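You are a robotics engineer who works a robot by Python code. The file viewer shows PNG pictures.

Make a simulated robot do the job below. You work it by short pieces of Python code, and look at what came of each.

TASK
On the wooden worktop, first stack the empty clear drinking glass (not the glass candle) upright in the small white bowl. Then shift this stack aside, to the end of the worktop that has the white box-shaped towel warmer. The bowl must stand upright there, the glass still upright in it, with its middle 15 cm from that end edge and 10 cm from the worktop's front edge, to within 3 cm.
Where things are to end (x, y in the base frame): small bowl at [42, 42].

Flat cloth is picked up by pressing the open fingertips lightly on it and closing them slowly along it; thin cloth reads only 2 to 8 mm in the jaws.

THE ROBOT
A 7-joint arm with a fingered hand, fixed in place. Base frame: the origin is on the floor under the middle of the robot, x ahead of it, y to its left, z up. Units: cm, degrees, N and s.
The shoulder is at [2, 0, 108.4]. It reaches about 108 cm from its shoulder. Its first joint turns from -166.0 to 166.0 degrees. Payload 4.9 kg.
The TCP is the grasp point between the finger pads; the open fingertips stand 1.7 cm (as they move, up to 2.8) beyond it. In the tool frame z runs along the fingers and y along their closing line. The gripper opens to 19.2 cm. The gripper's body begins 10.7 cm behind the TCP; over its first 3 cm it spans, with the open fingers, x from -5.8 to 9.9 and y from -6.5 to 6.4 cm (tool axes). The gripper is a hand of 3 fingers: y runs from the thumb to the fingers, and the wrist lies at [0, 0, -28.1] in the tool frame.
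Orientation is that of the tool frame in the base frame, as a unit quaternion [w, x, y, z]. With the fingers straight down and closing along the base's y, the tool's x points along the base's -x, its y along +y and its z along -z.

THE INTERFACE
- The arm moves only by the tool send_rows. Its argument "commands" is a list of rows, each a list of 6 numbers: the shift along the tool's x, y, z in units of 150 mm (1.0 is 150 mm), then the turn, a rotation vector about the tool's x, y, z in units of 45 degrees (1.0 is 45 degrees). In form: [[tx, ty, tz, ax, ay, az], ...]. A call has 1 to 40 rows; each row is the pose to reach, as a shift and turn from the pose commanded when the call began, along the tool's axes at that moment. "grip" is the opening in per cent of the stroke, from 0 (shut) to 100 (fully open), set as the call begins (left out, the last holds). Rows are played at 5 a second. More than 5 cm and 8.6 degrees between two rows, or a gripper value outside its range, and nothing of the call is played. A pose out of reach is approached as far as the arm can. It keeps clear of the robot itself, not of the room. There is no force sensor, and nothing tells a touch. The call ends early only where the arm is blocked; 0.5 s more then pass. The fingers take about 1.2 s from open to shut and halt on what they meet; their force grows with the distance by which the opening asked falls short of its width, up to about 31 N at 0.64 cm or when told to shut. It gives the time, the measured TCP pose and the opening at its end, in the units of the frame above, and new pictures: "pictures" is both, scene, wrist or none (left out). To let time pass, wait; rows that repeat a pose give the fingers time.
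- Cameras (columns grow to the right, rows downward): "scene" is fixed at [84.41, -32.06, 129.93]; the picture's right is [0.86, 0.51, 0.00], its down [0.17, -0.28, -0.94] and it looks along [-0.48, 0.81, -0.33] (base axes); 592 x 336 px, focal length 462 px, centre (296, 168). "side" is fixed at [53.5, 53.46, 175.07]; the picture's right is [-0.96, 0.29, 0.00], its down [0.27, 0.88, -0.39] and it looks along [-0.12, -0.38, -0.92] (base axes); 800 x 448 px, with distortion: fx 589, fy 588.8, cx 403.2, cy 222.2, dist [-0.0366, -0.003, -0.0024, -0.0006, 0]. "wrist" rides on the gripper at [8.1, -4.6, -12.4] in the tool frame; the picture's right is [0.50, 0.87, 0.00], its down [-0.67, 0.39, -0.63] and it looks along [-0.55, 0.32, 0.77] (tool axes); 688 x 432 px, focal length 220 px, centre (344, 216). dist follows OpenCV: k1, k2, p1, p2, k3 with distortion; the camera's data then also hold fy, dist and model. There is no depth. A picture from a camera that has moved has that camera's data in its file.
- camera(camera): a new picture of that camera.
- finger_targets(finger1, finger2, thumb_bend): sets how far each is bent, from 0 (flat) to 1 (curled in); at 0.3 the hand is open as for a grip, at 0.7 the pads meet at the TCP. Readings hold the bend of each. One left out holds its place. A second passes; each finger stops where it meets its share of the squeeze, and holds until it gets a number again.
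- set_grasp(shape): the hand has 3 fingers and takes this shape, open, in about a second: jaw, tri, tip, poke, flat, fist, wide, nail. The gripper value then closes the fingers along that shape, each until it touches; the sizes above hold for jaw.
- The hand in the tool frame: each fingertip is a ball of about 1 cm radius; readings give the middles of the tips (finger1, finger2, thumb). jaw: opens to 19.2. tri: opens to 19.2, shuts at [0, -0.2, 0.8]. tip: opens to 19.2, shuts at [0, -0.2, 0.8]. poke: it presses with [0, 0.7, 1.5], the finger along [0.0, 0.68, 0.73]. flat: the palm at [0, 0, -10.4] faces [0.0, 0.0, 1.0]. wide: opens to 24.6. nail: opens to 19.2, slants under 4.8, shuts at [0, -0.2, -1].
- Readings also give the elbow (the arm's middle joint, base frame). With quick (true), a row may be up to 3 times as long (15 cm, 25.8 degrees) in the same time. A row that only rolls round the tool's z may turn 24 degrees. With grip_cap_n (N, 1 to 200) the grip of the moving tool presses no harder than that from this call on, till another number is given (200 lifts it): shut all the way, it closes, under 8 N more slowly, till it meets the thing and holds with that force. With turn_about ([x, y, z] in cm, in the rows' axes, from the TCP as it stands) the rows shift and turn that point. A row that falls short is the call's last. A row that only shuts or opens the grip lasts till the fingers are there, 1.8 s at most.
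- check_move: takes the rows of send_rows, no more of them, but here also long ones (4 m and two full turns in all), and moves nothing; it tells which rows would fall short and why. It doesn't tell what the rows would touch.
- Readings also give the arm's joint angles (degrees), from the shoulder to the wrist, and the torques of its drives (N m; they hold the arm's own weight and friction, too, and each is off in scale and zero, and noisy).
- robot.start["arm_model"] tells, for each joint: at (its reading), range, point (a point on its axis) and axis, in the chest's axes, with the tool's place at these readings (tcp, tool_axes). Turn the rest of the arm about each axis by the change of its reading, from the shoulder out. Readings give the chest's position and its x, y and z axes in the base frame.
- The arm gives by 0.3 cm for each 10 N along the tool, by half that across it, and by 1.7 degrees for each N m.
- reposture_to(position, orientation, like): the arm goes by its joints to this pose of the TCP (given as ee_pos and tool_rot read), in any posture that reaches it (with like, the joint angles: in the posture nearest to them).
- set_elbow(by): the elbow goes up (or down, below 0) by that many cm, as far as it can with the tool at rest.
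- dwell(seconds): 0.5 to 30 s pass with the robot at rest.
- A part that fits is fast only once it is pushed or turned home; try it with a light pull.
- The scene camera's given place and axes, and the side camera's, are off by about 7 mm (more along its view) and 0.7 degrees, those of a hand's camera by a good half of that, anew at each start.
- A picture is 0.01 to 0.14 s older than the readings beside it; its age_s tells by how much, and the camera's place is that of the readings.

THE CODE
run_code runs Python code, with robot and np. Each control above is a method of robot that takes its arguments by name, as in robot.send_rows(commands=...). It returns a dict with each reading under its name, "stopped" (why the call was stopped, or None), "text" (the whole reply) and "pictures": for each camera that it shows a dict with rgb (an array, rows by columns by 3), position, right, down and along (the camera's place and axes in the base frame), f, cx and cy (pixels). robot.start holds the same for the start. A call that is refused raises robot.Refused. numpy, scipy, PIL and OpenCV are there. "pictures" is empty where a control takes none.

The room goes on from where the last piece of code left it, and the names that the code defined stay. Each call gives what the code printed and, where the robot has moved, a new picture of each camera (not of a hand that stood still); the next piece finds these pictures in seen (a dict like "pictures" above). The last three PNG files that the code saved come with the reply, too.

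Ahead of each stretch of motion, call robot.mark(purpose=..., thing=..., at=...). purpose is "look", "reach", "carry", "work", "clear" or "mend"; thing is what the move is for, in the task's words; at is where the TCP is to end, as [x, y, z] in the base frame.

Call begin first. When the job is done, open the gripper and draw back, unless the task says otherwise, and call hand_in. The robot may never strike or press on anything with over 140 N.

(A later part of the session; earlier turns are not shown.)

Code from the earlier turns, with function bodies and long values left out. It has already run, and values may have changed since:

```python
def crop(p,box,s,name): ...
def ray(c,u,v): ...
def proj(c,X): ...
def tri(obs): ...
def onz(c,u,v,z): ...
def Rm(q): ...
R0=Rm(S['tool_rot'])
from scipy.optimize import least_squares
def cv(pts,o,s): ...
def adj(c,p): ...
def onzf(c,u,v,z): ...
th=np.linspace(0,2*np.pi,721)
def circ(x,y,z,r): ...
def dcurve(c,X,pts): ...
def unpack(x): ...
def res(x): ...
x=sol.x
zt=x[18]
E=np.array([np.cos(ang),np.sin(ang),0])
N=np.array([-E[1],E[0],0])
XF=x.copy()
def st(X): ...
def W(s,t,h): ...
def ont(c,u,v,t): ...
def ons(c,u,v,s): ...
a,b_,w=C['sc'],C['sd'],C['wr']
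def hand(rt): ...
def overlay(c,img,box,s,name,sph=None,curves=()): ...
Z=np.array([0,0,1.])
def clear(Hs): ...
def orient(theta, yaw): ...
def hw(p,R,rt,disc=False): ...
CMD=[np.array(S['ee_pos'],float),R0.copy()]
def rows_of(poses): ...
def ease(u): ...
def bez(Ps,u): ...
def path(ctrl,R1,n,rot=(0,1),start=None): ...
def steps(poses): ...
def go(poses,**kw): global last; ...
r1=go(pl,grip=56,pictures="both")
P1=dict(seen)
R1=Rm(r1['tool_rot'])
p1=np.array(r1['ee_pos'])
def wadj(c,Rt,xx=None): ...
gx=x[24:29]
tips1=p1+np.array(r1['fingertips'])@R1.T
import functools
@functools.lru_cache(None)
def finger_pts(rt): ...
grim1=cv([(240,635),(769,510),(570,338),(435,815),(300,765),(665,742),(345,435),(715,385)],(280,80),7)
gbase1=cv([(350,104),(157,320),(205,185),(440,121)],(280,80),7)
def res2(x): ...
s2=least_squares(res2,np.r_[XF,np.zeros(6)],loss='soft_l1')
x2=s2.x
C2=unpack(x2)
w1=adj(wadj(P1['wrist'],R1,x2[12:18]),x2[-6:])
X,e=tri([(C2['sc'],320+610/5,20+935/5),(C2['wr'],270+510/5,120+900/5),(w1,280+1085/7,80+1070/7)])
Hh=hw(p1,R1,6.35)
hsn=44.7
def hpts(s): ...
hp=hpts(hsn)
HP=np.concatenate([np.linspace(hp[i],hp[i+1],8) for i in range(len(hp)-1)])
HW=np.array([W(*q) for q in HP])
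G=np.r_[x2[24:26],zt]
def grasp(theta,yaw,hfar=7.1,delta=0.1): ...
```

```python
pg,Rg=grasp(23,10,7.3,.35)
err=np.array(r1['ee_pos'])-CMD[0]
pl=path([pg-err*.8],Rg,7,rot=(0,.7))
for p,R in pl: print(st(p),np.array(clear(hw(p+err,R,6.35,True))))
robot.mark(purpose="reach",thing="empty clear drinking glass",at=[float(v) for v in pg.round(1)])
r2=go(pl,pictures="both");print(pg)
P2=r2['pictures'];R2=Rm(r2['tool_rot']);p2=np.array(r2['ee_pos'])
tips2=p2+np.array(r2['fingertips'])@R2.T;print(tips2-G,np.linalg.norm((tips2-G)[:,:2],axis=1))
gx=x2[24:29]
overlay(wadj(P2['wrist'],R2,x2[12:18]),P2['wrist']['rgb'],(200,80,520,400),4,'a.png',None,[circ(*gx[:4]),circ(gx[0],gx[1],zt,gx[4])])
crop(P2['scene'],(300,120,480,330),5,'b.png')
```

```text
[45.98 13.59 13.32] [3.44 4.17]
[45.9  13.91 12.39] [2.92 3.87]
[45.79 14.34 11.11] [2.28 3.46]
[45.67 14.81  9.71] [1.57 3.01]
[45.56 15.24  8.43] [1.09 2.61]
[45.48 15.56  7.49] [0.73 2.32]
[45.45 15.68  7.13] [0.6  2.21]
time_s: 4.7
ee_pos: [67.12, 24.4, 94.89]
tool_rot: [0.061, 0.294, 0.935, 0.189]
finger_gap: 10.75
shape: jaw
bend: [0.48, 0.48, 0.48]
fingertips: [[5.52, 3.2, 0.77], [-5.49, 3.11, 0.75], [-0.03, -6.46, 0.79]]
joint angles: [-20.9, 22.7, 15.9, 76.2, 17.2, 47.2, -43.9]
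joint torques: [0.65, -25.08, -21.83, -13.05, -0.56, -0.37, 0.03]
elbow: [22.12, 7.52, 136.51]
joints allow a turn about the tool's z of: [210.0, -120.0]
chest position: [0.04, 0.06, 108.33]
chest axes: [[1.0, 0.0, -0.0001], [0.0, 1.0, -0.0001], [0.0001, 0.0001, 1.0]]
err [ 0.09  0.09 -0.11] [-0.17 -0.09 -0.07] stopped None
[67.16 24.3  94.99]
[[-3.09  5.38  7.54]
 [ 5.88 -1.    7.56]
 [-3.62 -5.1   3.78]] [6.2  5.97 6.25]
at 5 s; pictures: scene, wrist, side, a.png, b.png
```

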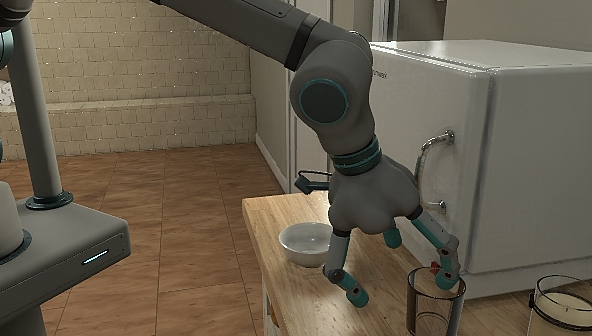

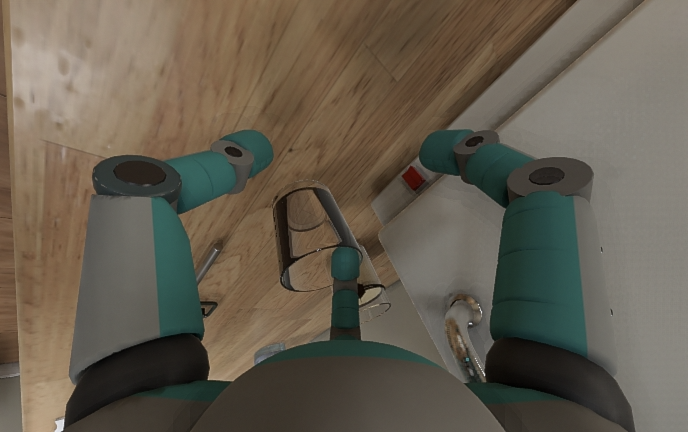

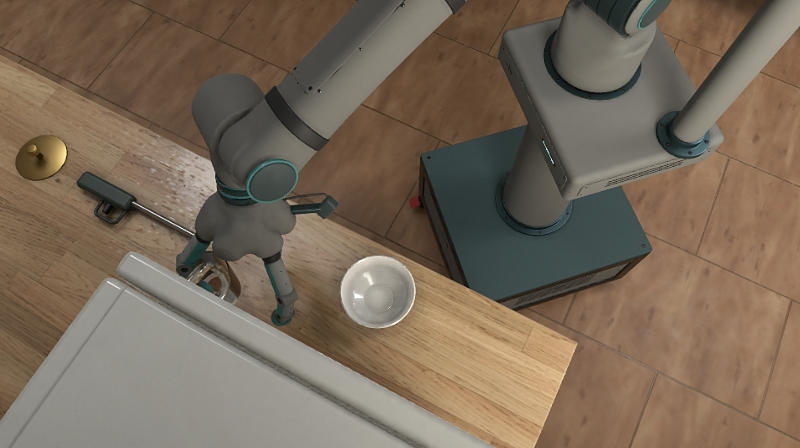

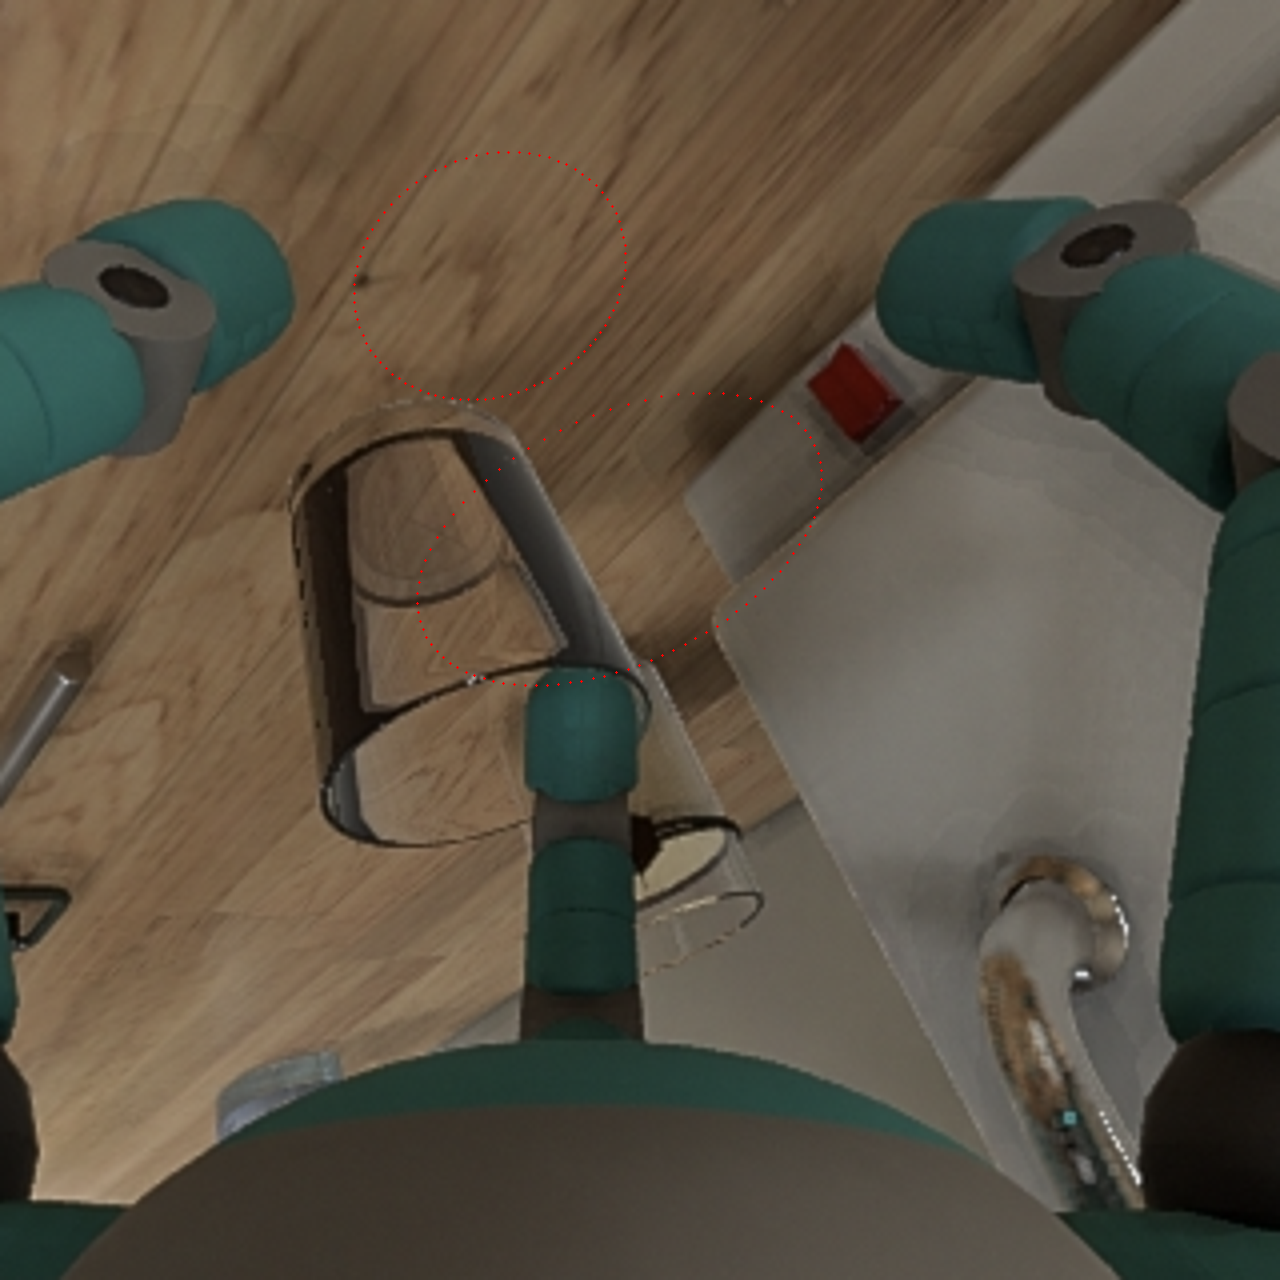

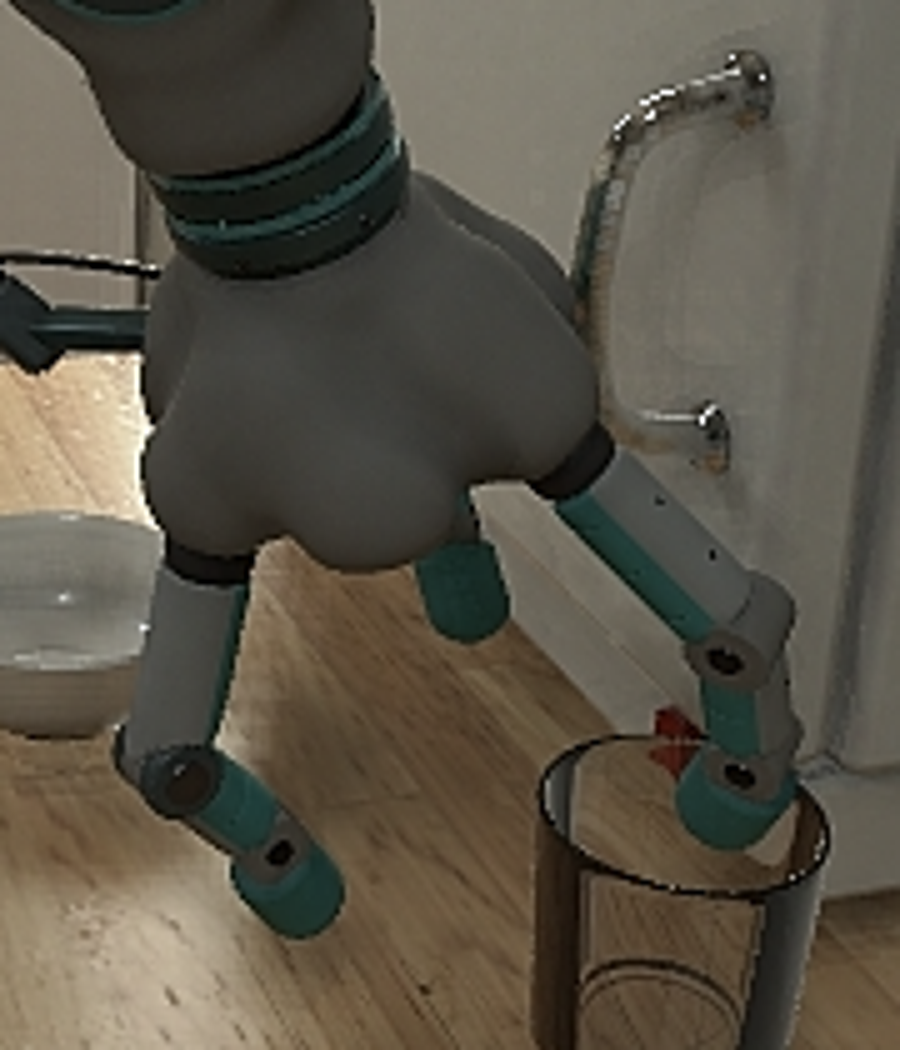

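```python
P3={n:robot.camera(camera=n)['pictures'][n] for n in('scene','wrist','side')}
print({n:float(np.abs(P3[n]['rgb'].astype(float)-P2[n]['rgb']).mean()) for n in P3})
crop(P3['scene'],(385,236,485,336),10,'a.png')
crop(P3['wrist'],(260,170,400,330),8,'b.png')
crop(P3['side'],(160,220,280,330),9,'c.png')
```

```text
Traceback (most recent call last):
  File "code14", line 3, in <module>
    print({n:float(np.abs(P3[n]['rgb'].astype(float)-P2[n]['rgb']).mean()) for n in P3})
                                                     ~~^^^
KeyError: 'side'
at 5 s; pictures: none, as the robot has not moved
```

```python
print({n:float(np.abs(P3[n]['rgb'].astype(float)-P2[n]['rgb']).mean()) for n in P2})
crop(P3['scene'],(385,236,485,336),10,'a.png')
crop(P3['wrist'],(260,170,400,330),8,'b.png')
crop(P3['side'],(160,220,280,330),9,'c.png')
```

```text
{'scene': 0.7978000321750321, 'wrist': 2.7036532353574505}
at 5 s; pictures: a.png, b.png, c.png
```

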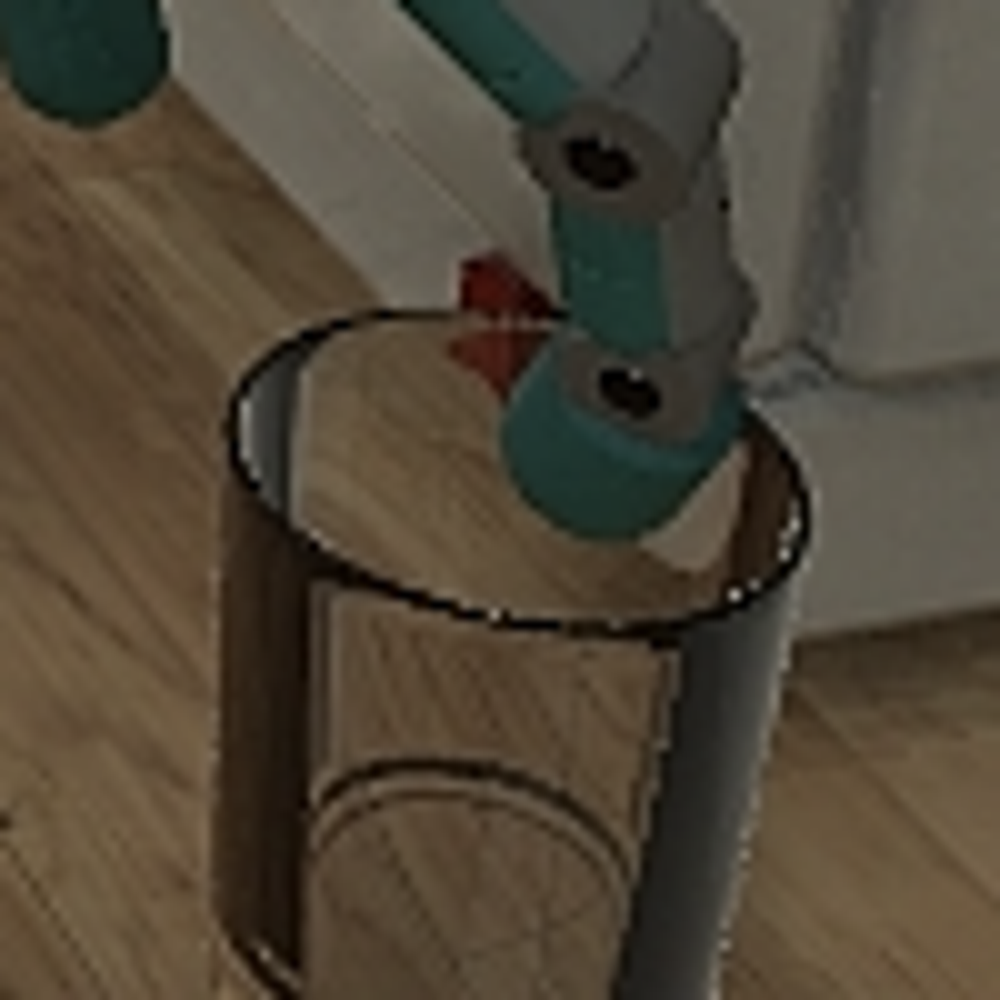

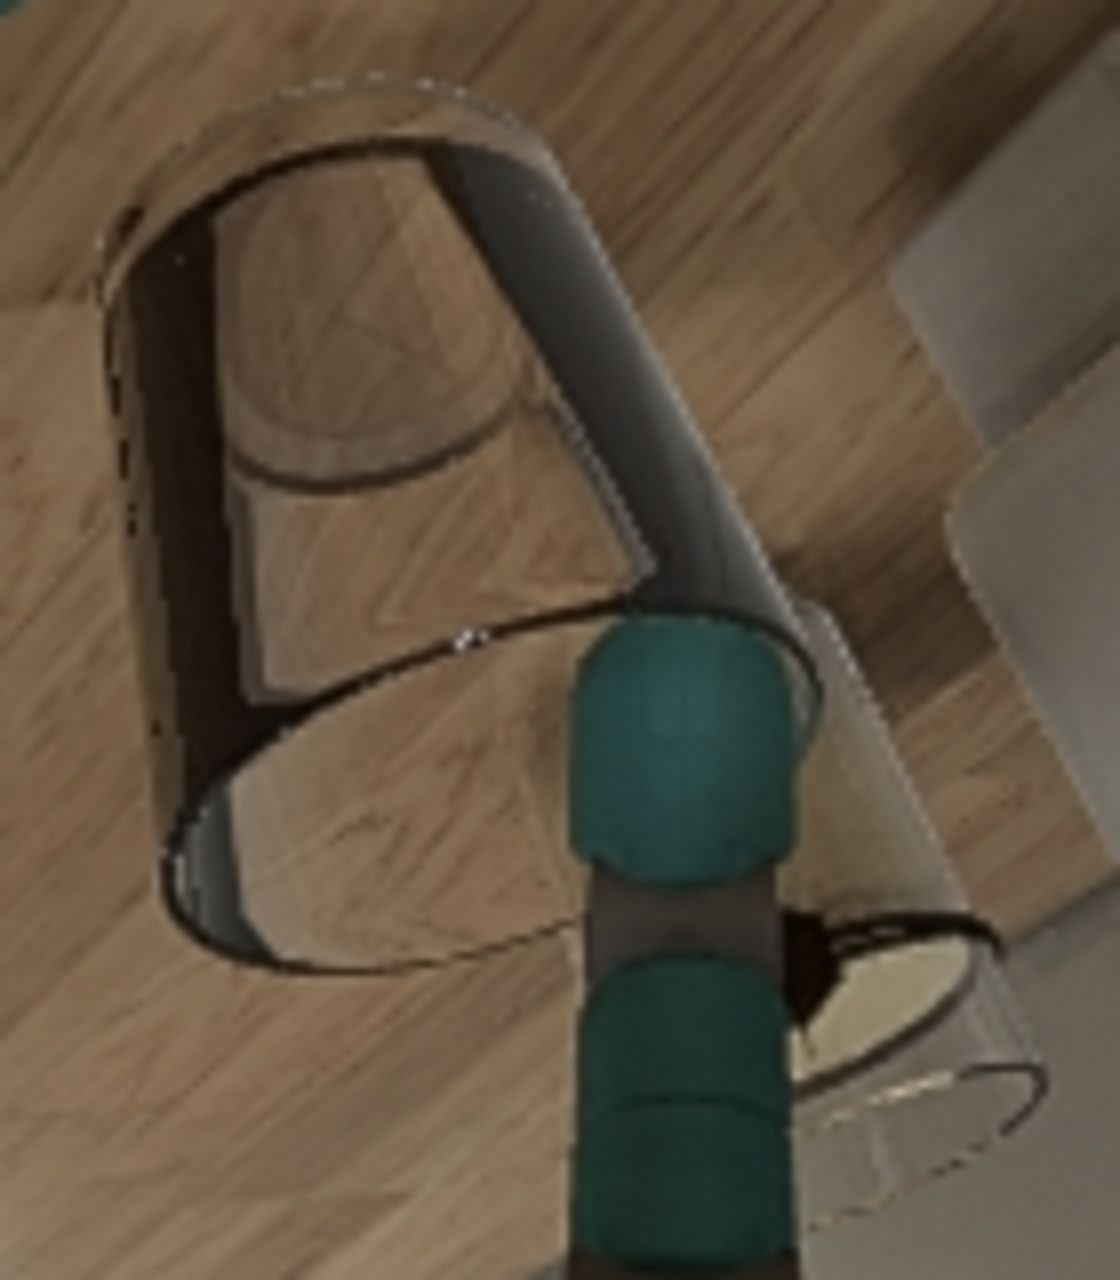

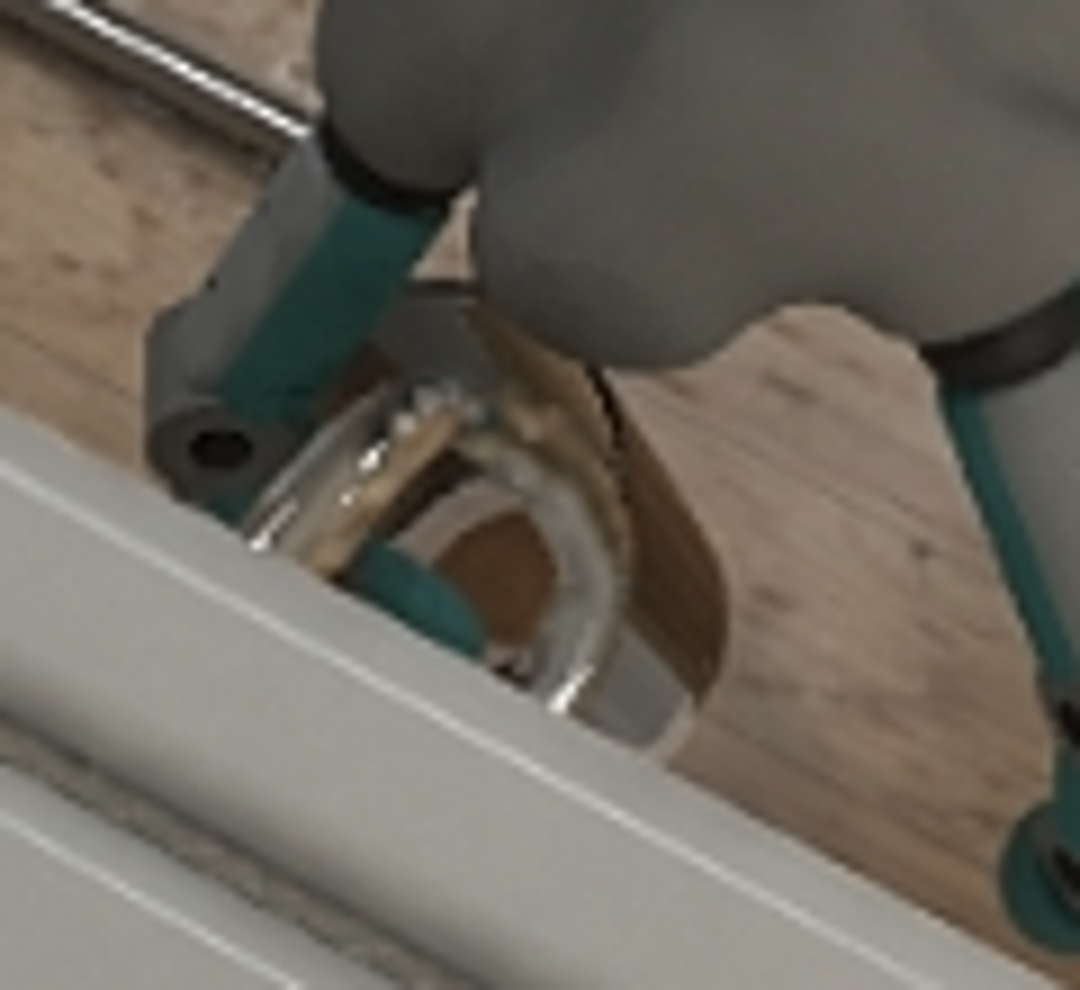

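```python
def circ3(c,n,r):
    n=np.array(n,float);n/=np.linalg.norm(n);u=np.cross(n,[0,1,0]);u/=np.linalg.norm(u);v=np.cross(n,u)
    return np.array(c)+r*(np.outer(np.cos(th),u)+np.outer(np.sin(th),v))
def fitglass(rims,bases,c_init,free_tilt=True):
    def f(v):
        n=np.array([v[3],v[4],1.]);n/=np.linalg.norm(n);r=[]
        for c,p in rims: r+=dcurve(c,circ3(v[:3]+8.27*n,n,3.62),p)
        for c,p in bases: r+=dcurve(c,circ3(v[:3],n,3.17),p)
        r+=list(v[3:5]*(1 if free_tilt else 1e4))
        return r
    s=least_squares(f,np.r_[c_init,0,0],loss='soft_l1');return s.x,np.array(f(s.x))
w3=wadj(P3['wrist'],R2,x2[12:18])
rims=[(C2['sc'],cv([(225,430),(812,520),(400,310),(600,638),(350,585),(290,335),(770,435),(745,605)],(385,236),10)),
 (w3,cv([(161,880),(823,695),(660,600),(330,975),(470,632),(290,708),(500,945)],(260,170),8)),
 (C2['sd'],cv([(430,280),(600,375)],(160,220),9))]
bases=[(w3,cv([(375,77),(100,270),(200,135),(500,112)],(260,170),8)),(C2['sd'],cv([(730,630),(680,745)],(160,220),9))]
for ft in(True,False):
    v,r=fitglass(rims,bases,G+[5,-3,0],ft);print(v,st(v[:3]),np.degrees(v[3:]),r)
G2=v[:3].copy()
print('tips',st(tips2),'moved',np.linalg.norm(G2-G))
def gclear(Hs,Gc,r0=3.17,r1=3.62,hh=8.27):
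    d=Hs[:,:3]-Gc;rr=np.linalg.norm(d[:,:2],axis=1);q=np.c_[rr,d[:,2]]
    A=np.array([r0-.1,0]);Bv=np.array([r1-.1,hh-.1])-A
    u=np.clip((q-A)@Bv/(Bv@Bv),0,1)
    return round(float((np.linalg.norm(q-A-u[:,None]*Bv,axis=1)-Hs[:,3]-.1).min()),2)
print(gclear(hw(p2,R2,6.35),G2))
```

```text
[73.25 21.78 87.85 -0.   -0.01] [51.65 18.27 -0.02] [-0.14 -0.29] [-0.17 -0.08  0.06  0.44  0.84  0.35 -0.6   0.07 -0.06  0.56  0.16  1.19 -0.23  0.31  0.7  -0.83 -0.47  0.74  0.29 -0.04  0.04  0.01 -0.13 -0.   -0.01]
[73.23 21.74 87.84 -0.   -0.  ] [51.66 18.24 -0.03] [-0. -0.] [-0.11 -0.12  0.12  0.53  1.01  0.36 -0.54  0.06  0.12  0.54  0.07  1.2  -0.16  0.52  0.79 -0.78 -0.41  0.68 -0.03 -0.21  0.11 -0.05 -0.07 -0.   -0.  ]
tips [[39.46 18.05  7.54]
 [50.32 19.86  7.56]
 [46.47 10.26  3.78]] moved 6.481669864361349
-0.09
at 5 s; pictures: none, as the robot has not moved
```

```python
G=np.r_[G2[:2],zt]
CAND=W(59.2,31.3,0)
def cclear(Hs):
    d=Hs[:,:3]-CAND;rr=np.maximum(np.linalg.norm(d[:,:2],axis=1)-4.3,0);hh=np.maximum(d[:,2]-11,0)
    return round(float((np.hypot(rr,hh)-Hs[:,3]).min()),2)
for theta in(10,13,16):
    for yaw in(10,20,30,40,50):
        p,R=grasp(theta,yaw,6.9,.1)
        print(theta,yaw,np.array([clear(hw(p,R,4.7,True)),clear(hw(p,R,6.35,True))]).ravel(),cclear(hw(p,R,6.35)),'near h',round(6.9-7.05*np.sin(np.radians(theta)),2))
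```

```text
10 10 [-0.74  1.28 -1.2   0.98] 3.26 near h 5.68
10 20 [-0.12  1.39 -0.42  1.39] 2.43 near h 5.68
10 30 [0.79 1.46 0.59 1.46] 1.96 near h 5.68
10 40 [1.64 1.48 1.61 1.48] 1.92 near h 5.68
10 50 [1.88 1.45 1.88 1.45] 2.31 near h 5.68
13 10 [-0.45  1.55 -0.85  1.01] 3.4 near h 5.31
13 20 [0.33 2.09 0.04 2.09] 2.62 near h 5.31
13 30 [1.24 2.18 1.03 2.18] 2.1 near h 5.31
13 40 [2.2  2.2  2.05 2.2 ] 2.01 near h 5.31
13 50 [2.49 2.16 2.49 2.16] 2.31 near h 5.31
16 10 [-0.06  1.58 -0.43  1.05] 3.54 near h 4.96
16 20 [0.75 2.41 0.46 2.15] 2.77 near h 4.96
16 30 [1.68 2.89 1.51 2.89] 2.25 near h 4.96
16 40 [2.66 2.92 2.5  2.92] 2.08 near h 4.96
16 50 [3.13 2.88 3.13 2.88] 2.31 near h 4.96
at 5 s; pictures: none, as the robot has not moved
```

```python
pg,Rg=grasp(12,40,6.8,.1)
hov=pg-3.8*Rg[:,2]
pc,Rc=CMD
pl=path([pc-5*Rc[:,2]-.5*N,pc-6*Rc[:,2]+1.5*E,hov+1.2*Z-1.5*N-1*E,hov],Rg,13,rot=(.25,.95))
print(steps(pl))
fine=path([pc-5*Rc[:,2]-.5*N,pc-6*Rc[:,2]+1.5*E,hov+1.2*Z-1.5*N-1*E,hov],Rg,26,rot=(.25,.95))
for p,R in fine:
    Hs=hw(p,R,6.35,True);print(st(p),np.array(clear(Hs)),gclear(Hs,G),cclear(Hs))
for d in(3,2,1,0):
    Hs=hw(pg-d*Rg[:,2],Rg,6.35,True);print(d,np.array(clear(Hs)),gclear(Hs,G),cclear(Hs))
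print(robot.check_move(commands=rows_of(pl+[(pg,Rg)]))['text'])
```

```text
(np.float64(1.2421801561934391), np.float64(5.215782377990103))
[45.46 15.64  7.21] [0.74 2.24] 0.06 8.36
[45.48 15.52  7.43] [0.86 2.35] 0.18 8.44
[45.51 15.34  7.78] [1.06 2.51] 0.36 8.57
[45.57 15.12  8.22] [1.29 2.71] 0.63 8.73
[45.66 14.88  8.71] [1.56 2.96] 1.02 8.89
[45.78 14.65  9.24] [1.83 3.22] 1.5 9.06
[45.95 14.43  9.76] [2.12 3.49] 2.01 9.22
[46.17 14.25 10.26] [2.4 3.7] 2.5 9.29
[46.45 14.14 10.71] [2.63 3.85] 2.92 9.27
[46.8  14.09 11.09] [2.78 3.95] 3.2 9.13
[47.2  14.11 11.41] [2.85 4.  ] 3.29 8.89
[47.65 14.21 11.64] [2.87 4.03] 3.25 8.55
[48.16 14.38 11.8 ] [2.82 4.06] 3.12 8.11
[48.69 14.62 11.89] [2.75 4.1 ] 2.95 7.6
[49.23 14.9  11.91] [2.69 4.16] 2.75 7.04
[49.77 15.22 11.87] [2.64 4.26] 2.56 6.45
[50.29 15.56 11.79] [2.6  4.39] 2.4 5.85
[50.76 15.9  11.68] [2.3  4.04] 2.28 5.27
[51.17 16.23 11.54] [2.06 3.73] 2.21 4.72
[51.52 16.54 11.39] [1.87 3.45] 2.19 4.24
[51.81 16.8  11.24] [1.73 3.21] 2.18 3.83
[52.02 17.03 11.1 ] [1.64 3.03] 2.2 3.49
[52.17 17.2  10.98] [1.57 2.88] 2.21 3.23
[52.27 17.33 10.89] [1.51 2.79] 2.24 3.05
[52.32 17.4  10.83] [1.45 2.76] 2.26 2.94
[52.34 17.43 10.81] [1.43 2.75] 2.27 2.91
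3 [1.46 2.58] 1.85 2.59
2 [1.69 2.38] 1.55 2.38
1 [1.77 2.17] 1.57 2.16
0 [1.94 1.96] 1.72 1.95
every row is in reach
fingertips at the last pose, as now bent (base frame): [[68.1, 25.3, 94.8], [79.1, 24.2, 94.8], [72.8, 15.4, 92.8]]
at 5 s; pictures: scene, wrist, side
```

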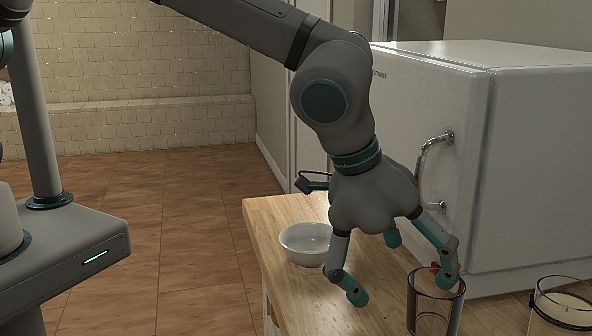

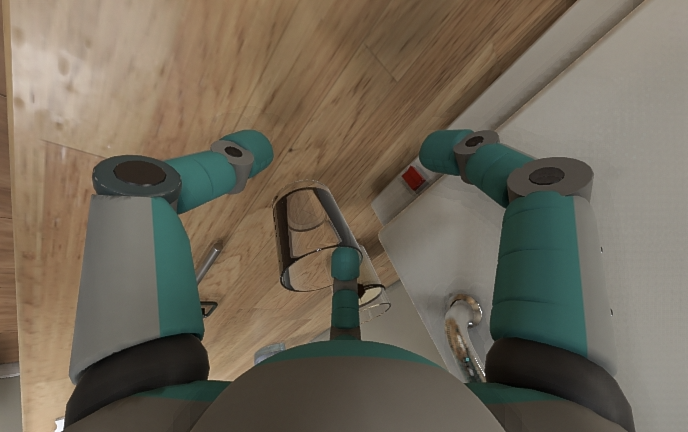

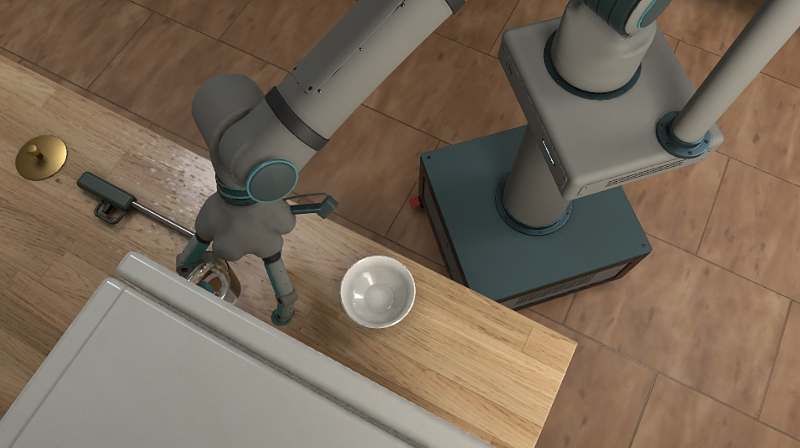

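```python
robot.mark(purpose="mend",thing="empty clear drinking glass",at=[float(v) for v in hov.round(1)])
r3=go(pl,pictures="both")
def show(r,Gc,wb=(220,60,480,320),sb=(330,150,530,336)):
    Pq=r['pictures'];Rq=Rm(r['tool_rot']);pq=np.array(r['ee_pos'])
    tp=pq+np.array(r['fingertips'])@Rq.T;print('tips rel',tp-Gc,np.linalg.norm((tp-Gc)[:,:2],axis=1))
    cs=[circ(Gc[0],Gc[1],Gc[2]+8.27,3.62),circ(*Gc,3.17)]
    overlay(wadj(Pq['wrist'],Rq,x2[12:18]),Pq['wrist']['rgb'],wb,4,'a.png',None,cs)
    overlay(C2['sc'],Pq['scene']['rgb'],sb,5,'b.png',None,cs)
show(r3,G)
```

```text
time_s: 7.6
ee_pos: [73.33, 20.72, 98.57]
tool_rot: [0.005, 0.044, 0.994, 0.105]
finger_gap: 10.74
shape: jaw
bend: [0.48, 0.48, 0.48]
fingertips: [[5.52, 3.2, 0.77], [-5.44, 3.21, 0.82], [-0.03, -6.46, 0.79]]
joint angles: [-17.2, 47.0, 4.7, 45.6, 11.4, 78.4, -69.5]
joint torques: [1.03, -30.73, -23.22, -13.33, -0.78, 0.04, 0.01]
elbow: [30.38, 8.9, 128.71]
joints allow a turn about the tool's z of: [240.0, -100.0]
chest position: [0.04, 0.06, 108.33]
chest axes: [[1.0, 0.0, -0.0001], [0.0, 1.0, -0.0001], [0.0001, 0.0001, 1.0]]
err [ 0.19  0.03 -0.11] [ 0.06 -0.05 -0.19] stopped None
tips rel [[-5.11  2.74 10.61]
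 [ 5.81  1.79 10.57]
 [-0.42 -7.16  8.58]] [5.8  6.08 7.17]
at 8 s; pictures: scene, wrist, side, a.png, b.png
```

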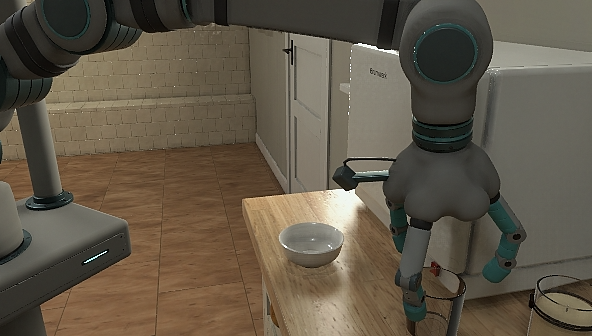

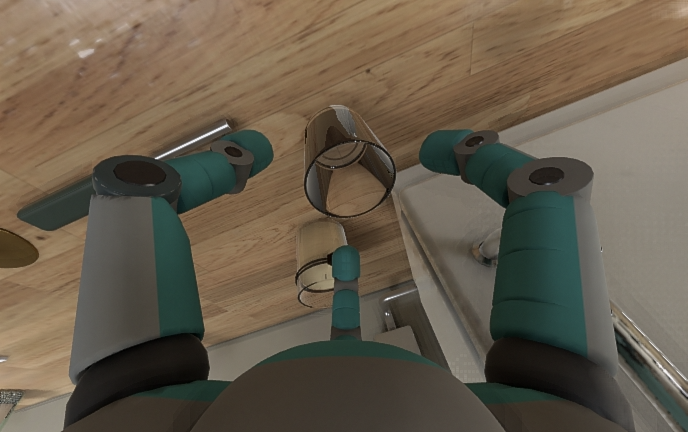

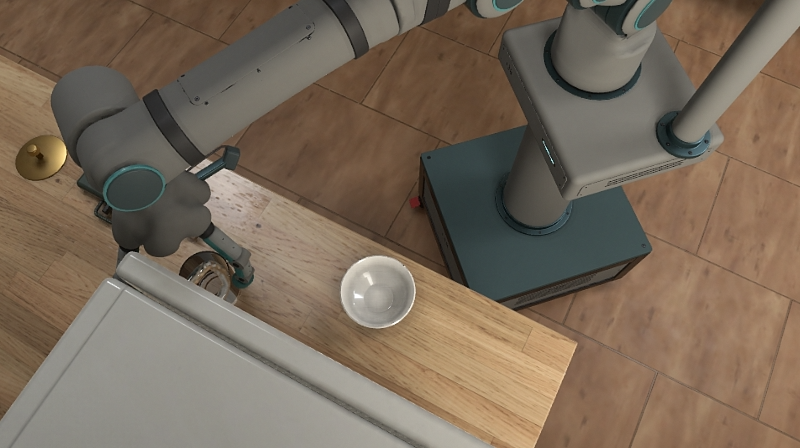

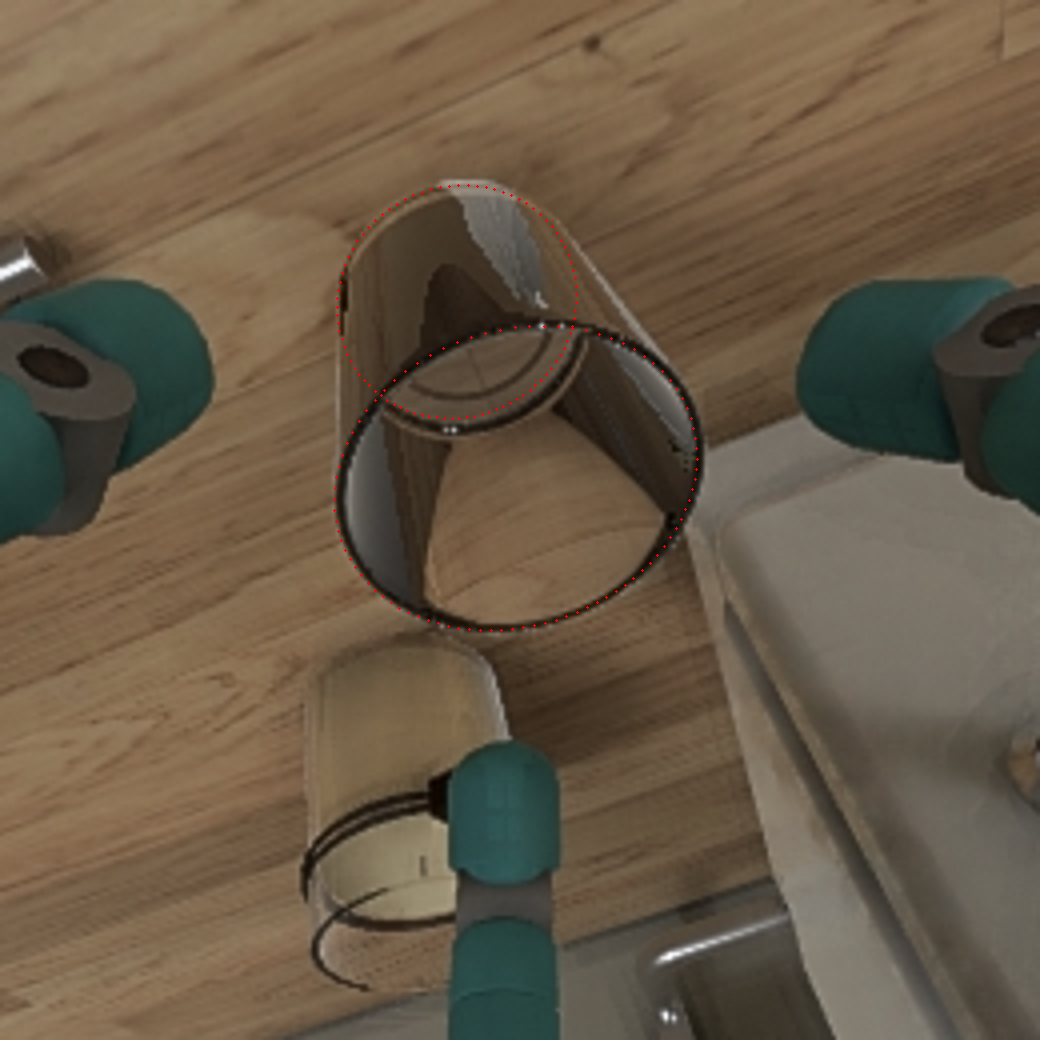

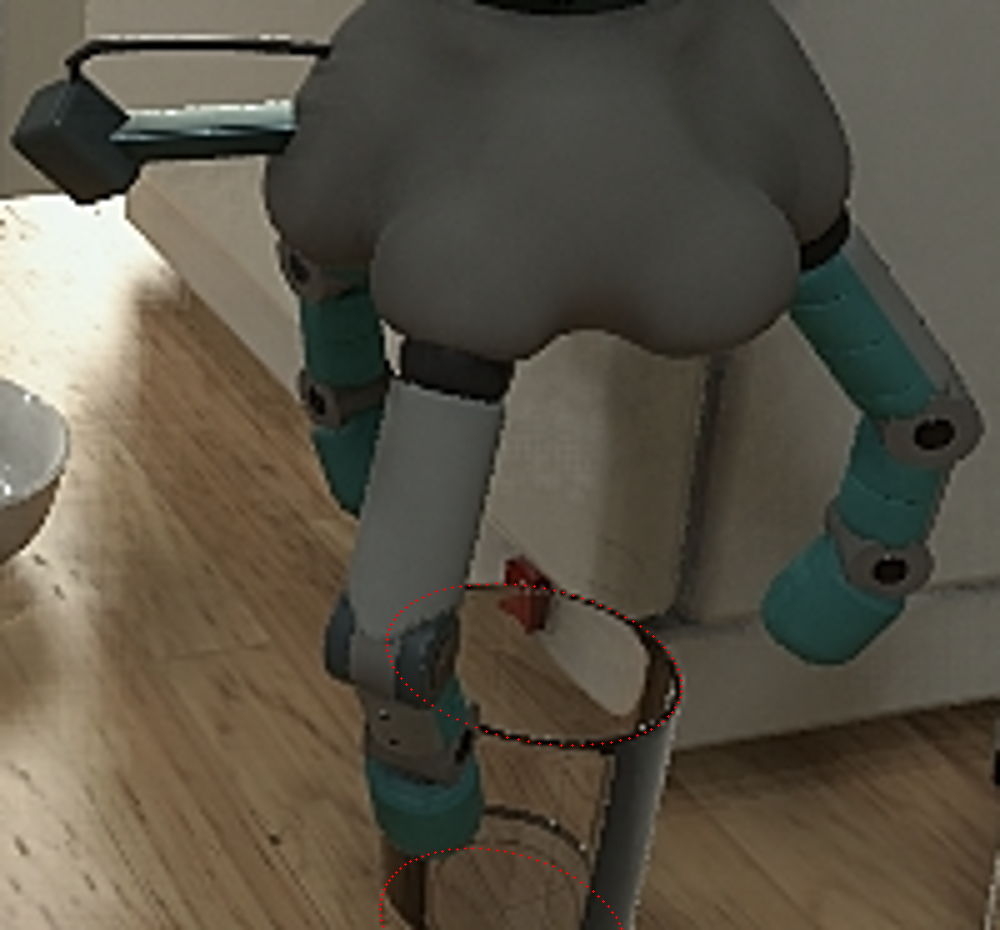

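```python
err=np.array(r3['ee_pos'])-CMD[0]
robot.mark(purpose="reach",thing="empty clear drinking glass",at=[float(v) for v in pg.round(1)])
r4=go(path([pg-.8*err],Rg,5),pictures="both")
show(r4,G)
```

```text
time_s: 9.1
ee_pos: [73.21, 21.48, 94.94]
tool_rot: [0.005, 0.044, 0.993, 0.105]
finger_gap: 10.74
shape: jaw
bend: [0.48, 0.48, 0.48]
fingertips: [[5.52, 3.2, 0.77], [-5.44, 3.21, 0.82], [-0.03, -6.46, 0.79]]
joint angles: [-17.8, 47.2, 6.6, 47.4, 11.6, 74.4, -69.7]
joint torques: [0.52, -31.1, -23.46, -12.77, -0.85, -0.07, 0.05]
elbow: [30.56, 8.98, 128.37]
joints allow a turn about the tool's z of: [240.0, -100.0]
chest position: [0.04, 0.06, 108.33]
chest axes: [[1.0, 0.0, -0.0001], [0.0, 1.0, -0.0001], [0.0001, 0.0001, 1.0]]
err [ 0.15  0.02 -0.11] [ 0.07 -0.05 -0.2 ] stopped None
tips rel [[-5.23  3.5   6.98]
 [ 5.69  2.55  6.94]
 [-0.54 -6.4   4.95]] [6.29 6.23 6.42]
at 9 s; pictures: scene, wrist, side, a.png, b.png
```

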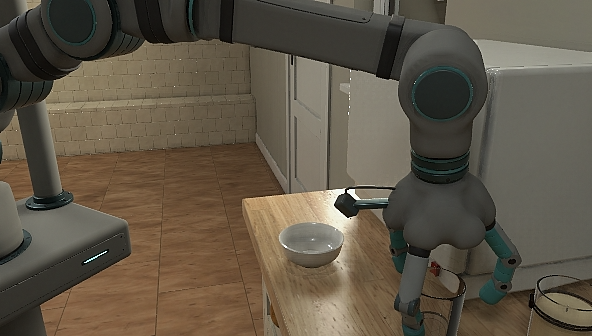

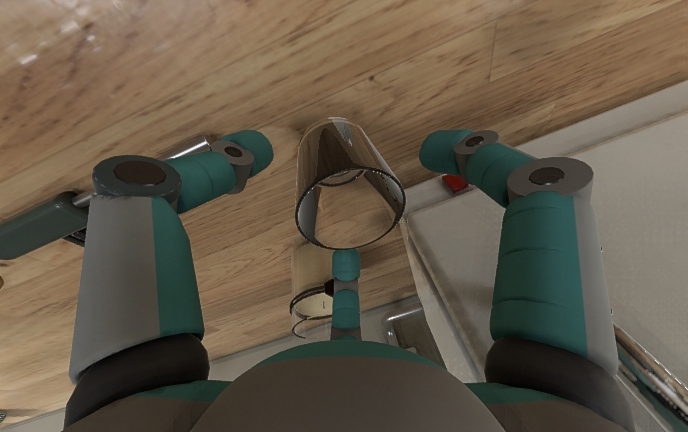

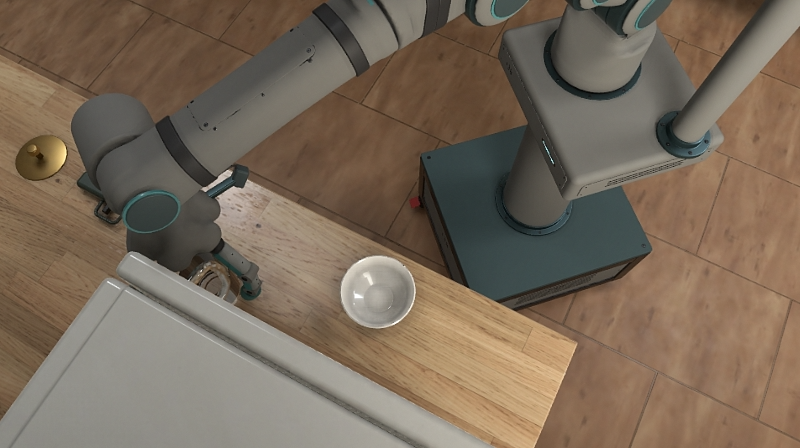

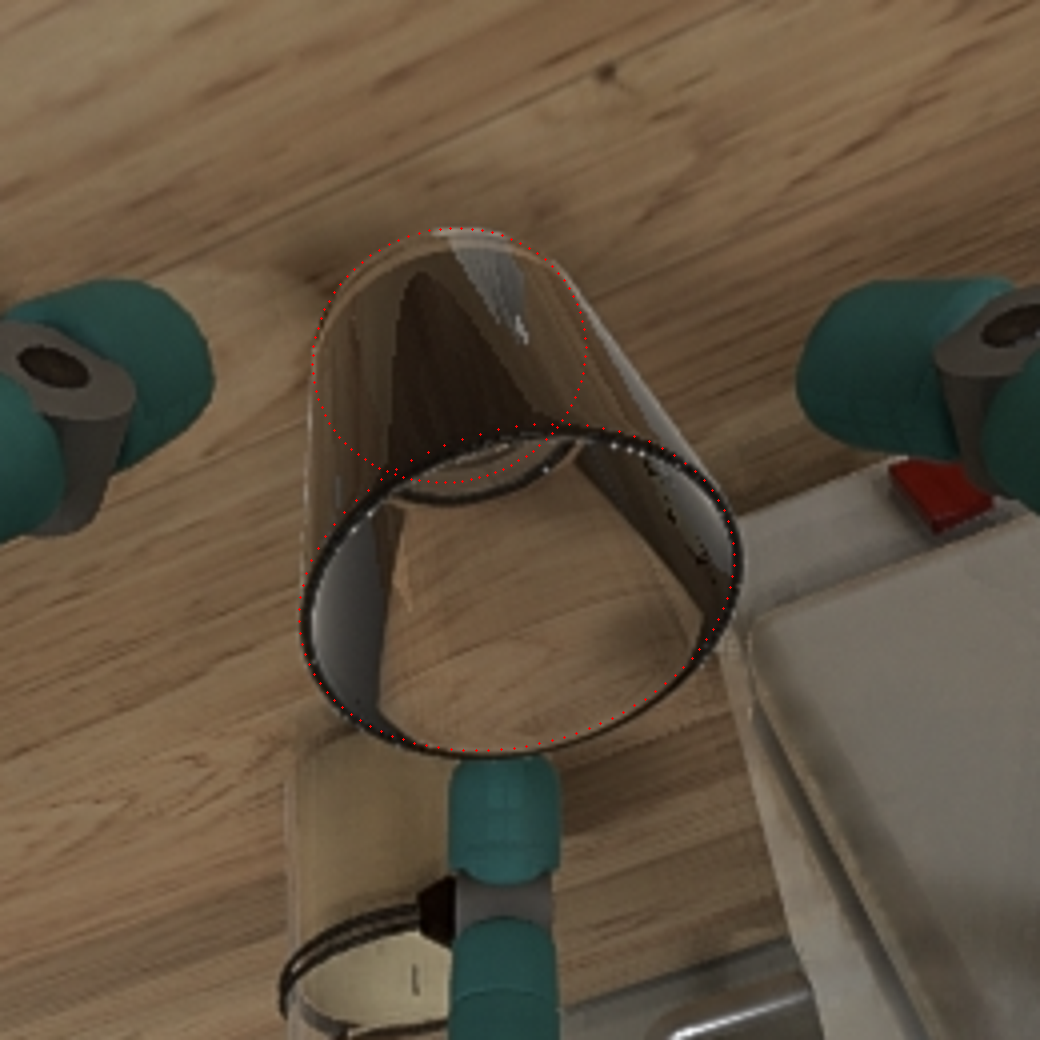

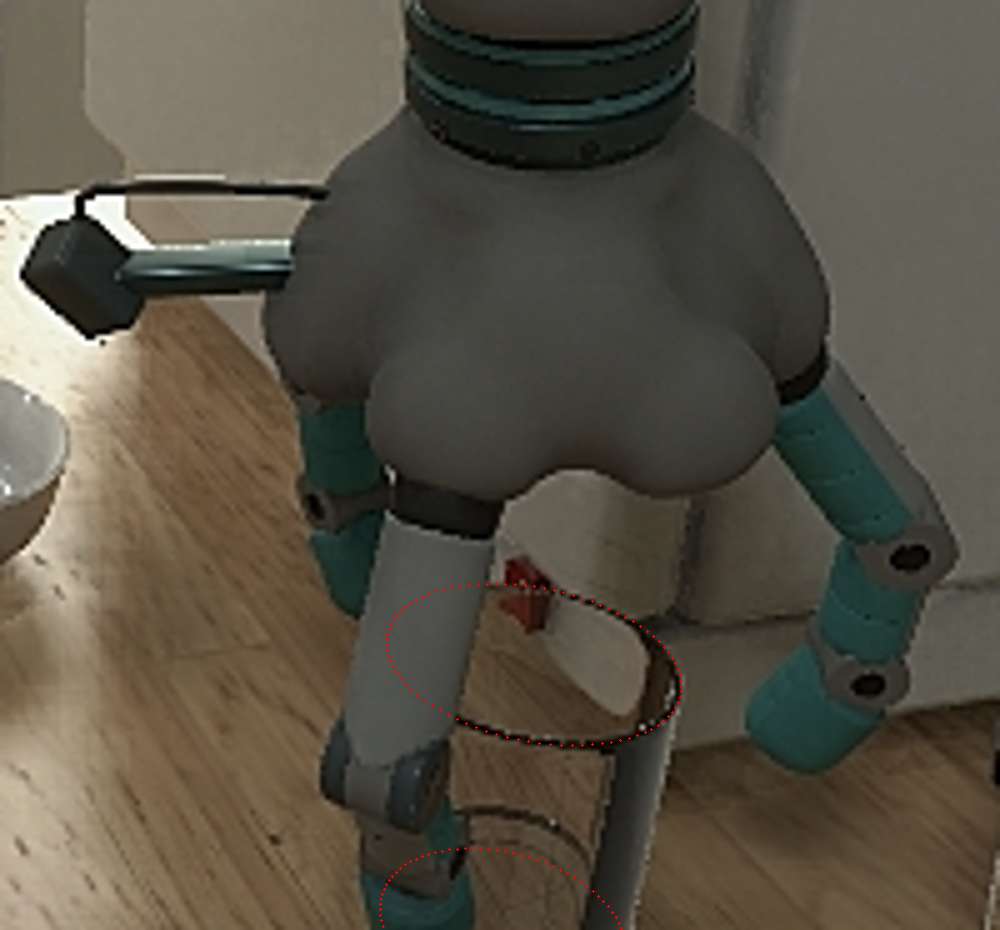

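```python
r5=go([tuple(CMD)],grip=0,grip_cap_n=14,pictures="both")
show(r5,G)
```

```text
time_s: 11.0
ee_pos: [73.22, 21.48, 94.9]
tool_rot: [0.005, 0.044, 0.993, 0.105]
finger_gap: 6.48
shape: jaw
bend: [0.56, 0.57, 0.57]
fingertips: [[3.65, 2.19, 0.86], [-3.66, 2.16, 0.75], [-0.04, -4.13, 0.81]]
joint angles: [-17.8, 47.3, 6.6, 47.4, 11.5, 74.3, -69.7]
joint torques: [0.17, -30.99, -24.16, -13.41, -0.89, -0.04, 0.1]
elbow: [30.61, 9.48, 127.93]
joints allow a turn about the tool's z of: [240.0, -100.0]
chest position: [0.04, 0.06, 108.33]
chest axes: [[1.0, 0.0, -0.0001], [0.0, 1.0, -0.0001], [0.0001, 0.0001, 1.0]]
err [ 0.16  0.02 -0.15] [ 0.07 -0.05 -0.2 ] stopped None
tips rel [[-3.44  2.37  6.64]
 [ 3.83  1.67  6.75]
 [-0.31 -4.12  5.37]] [4.18 4.18 4.13]
at 11 s; pictures: scene, wrist, side, a.png, b.png
```

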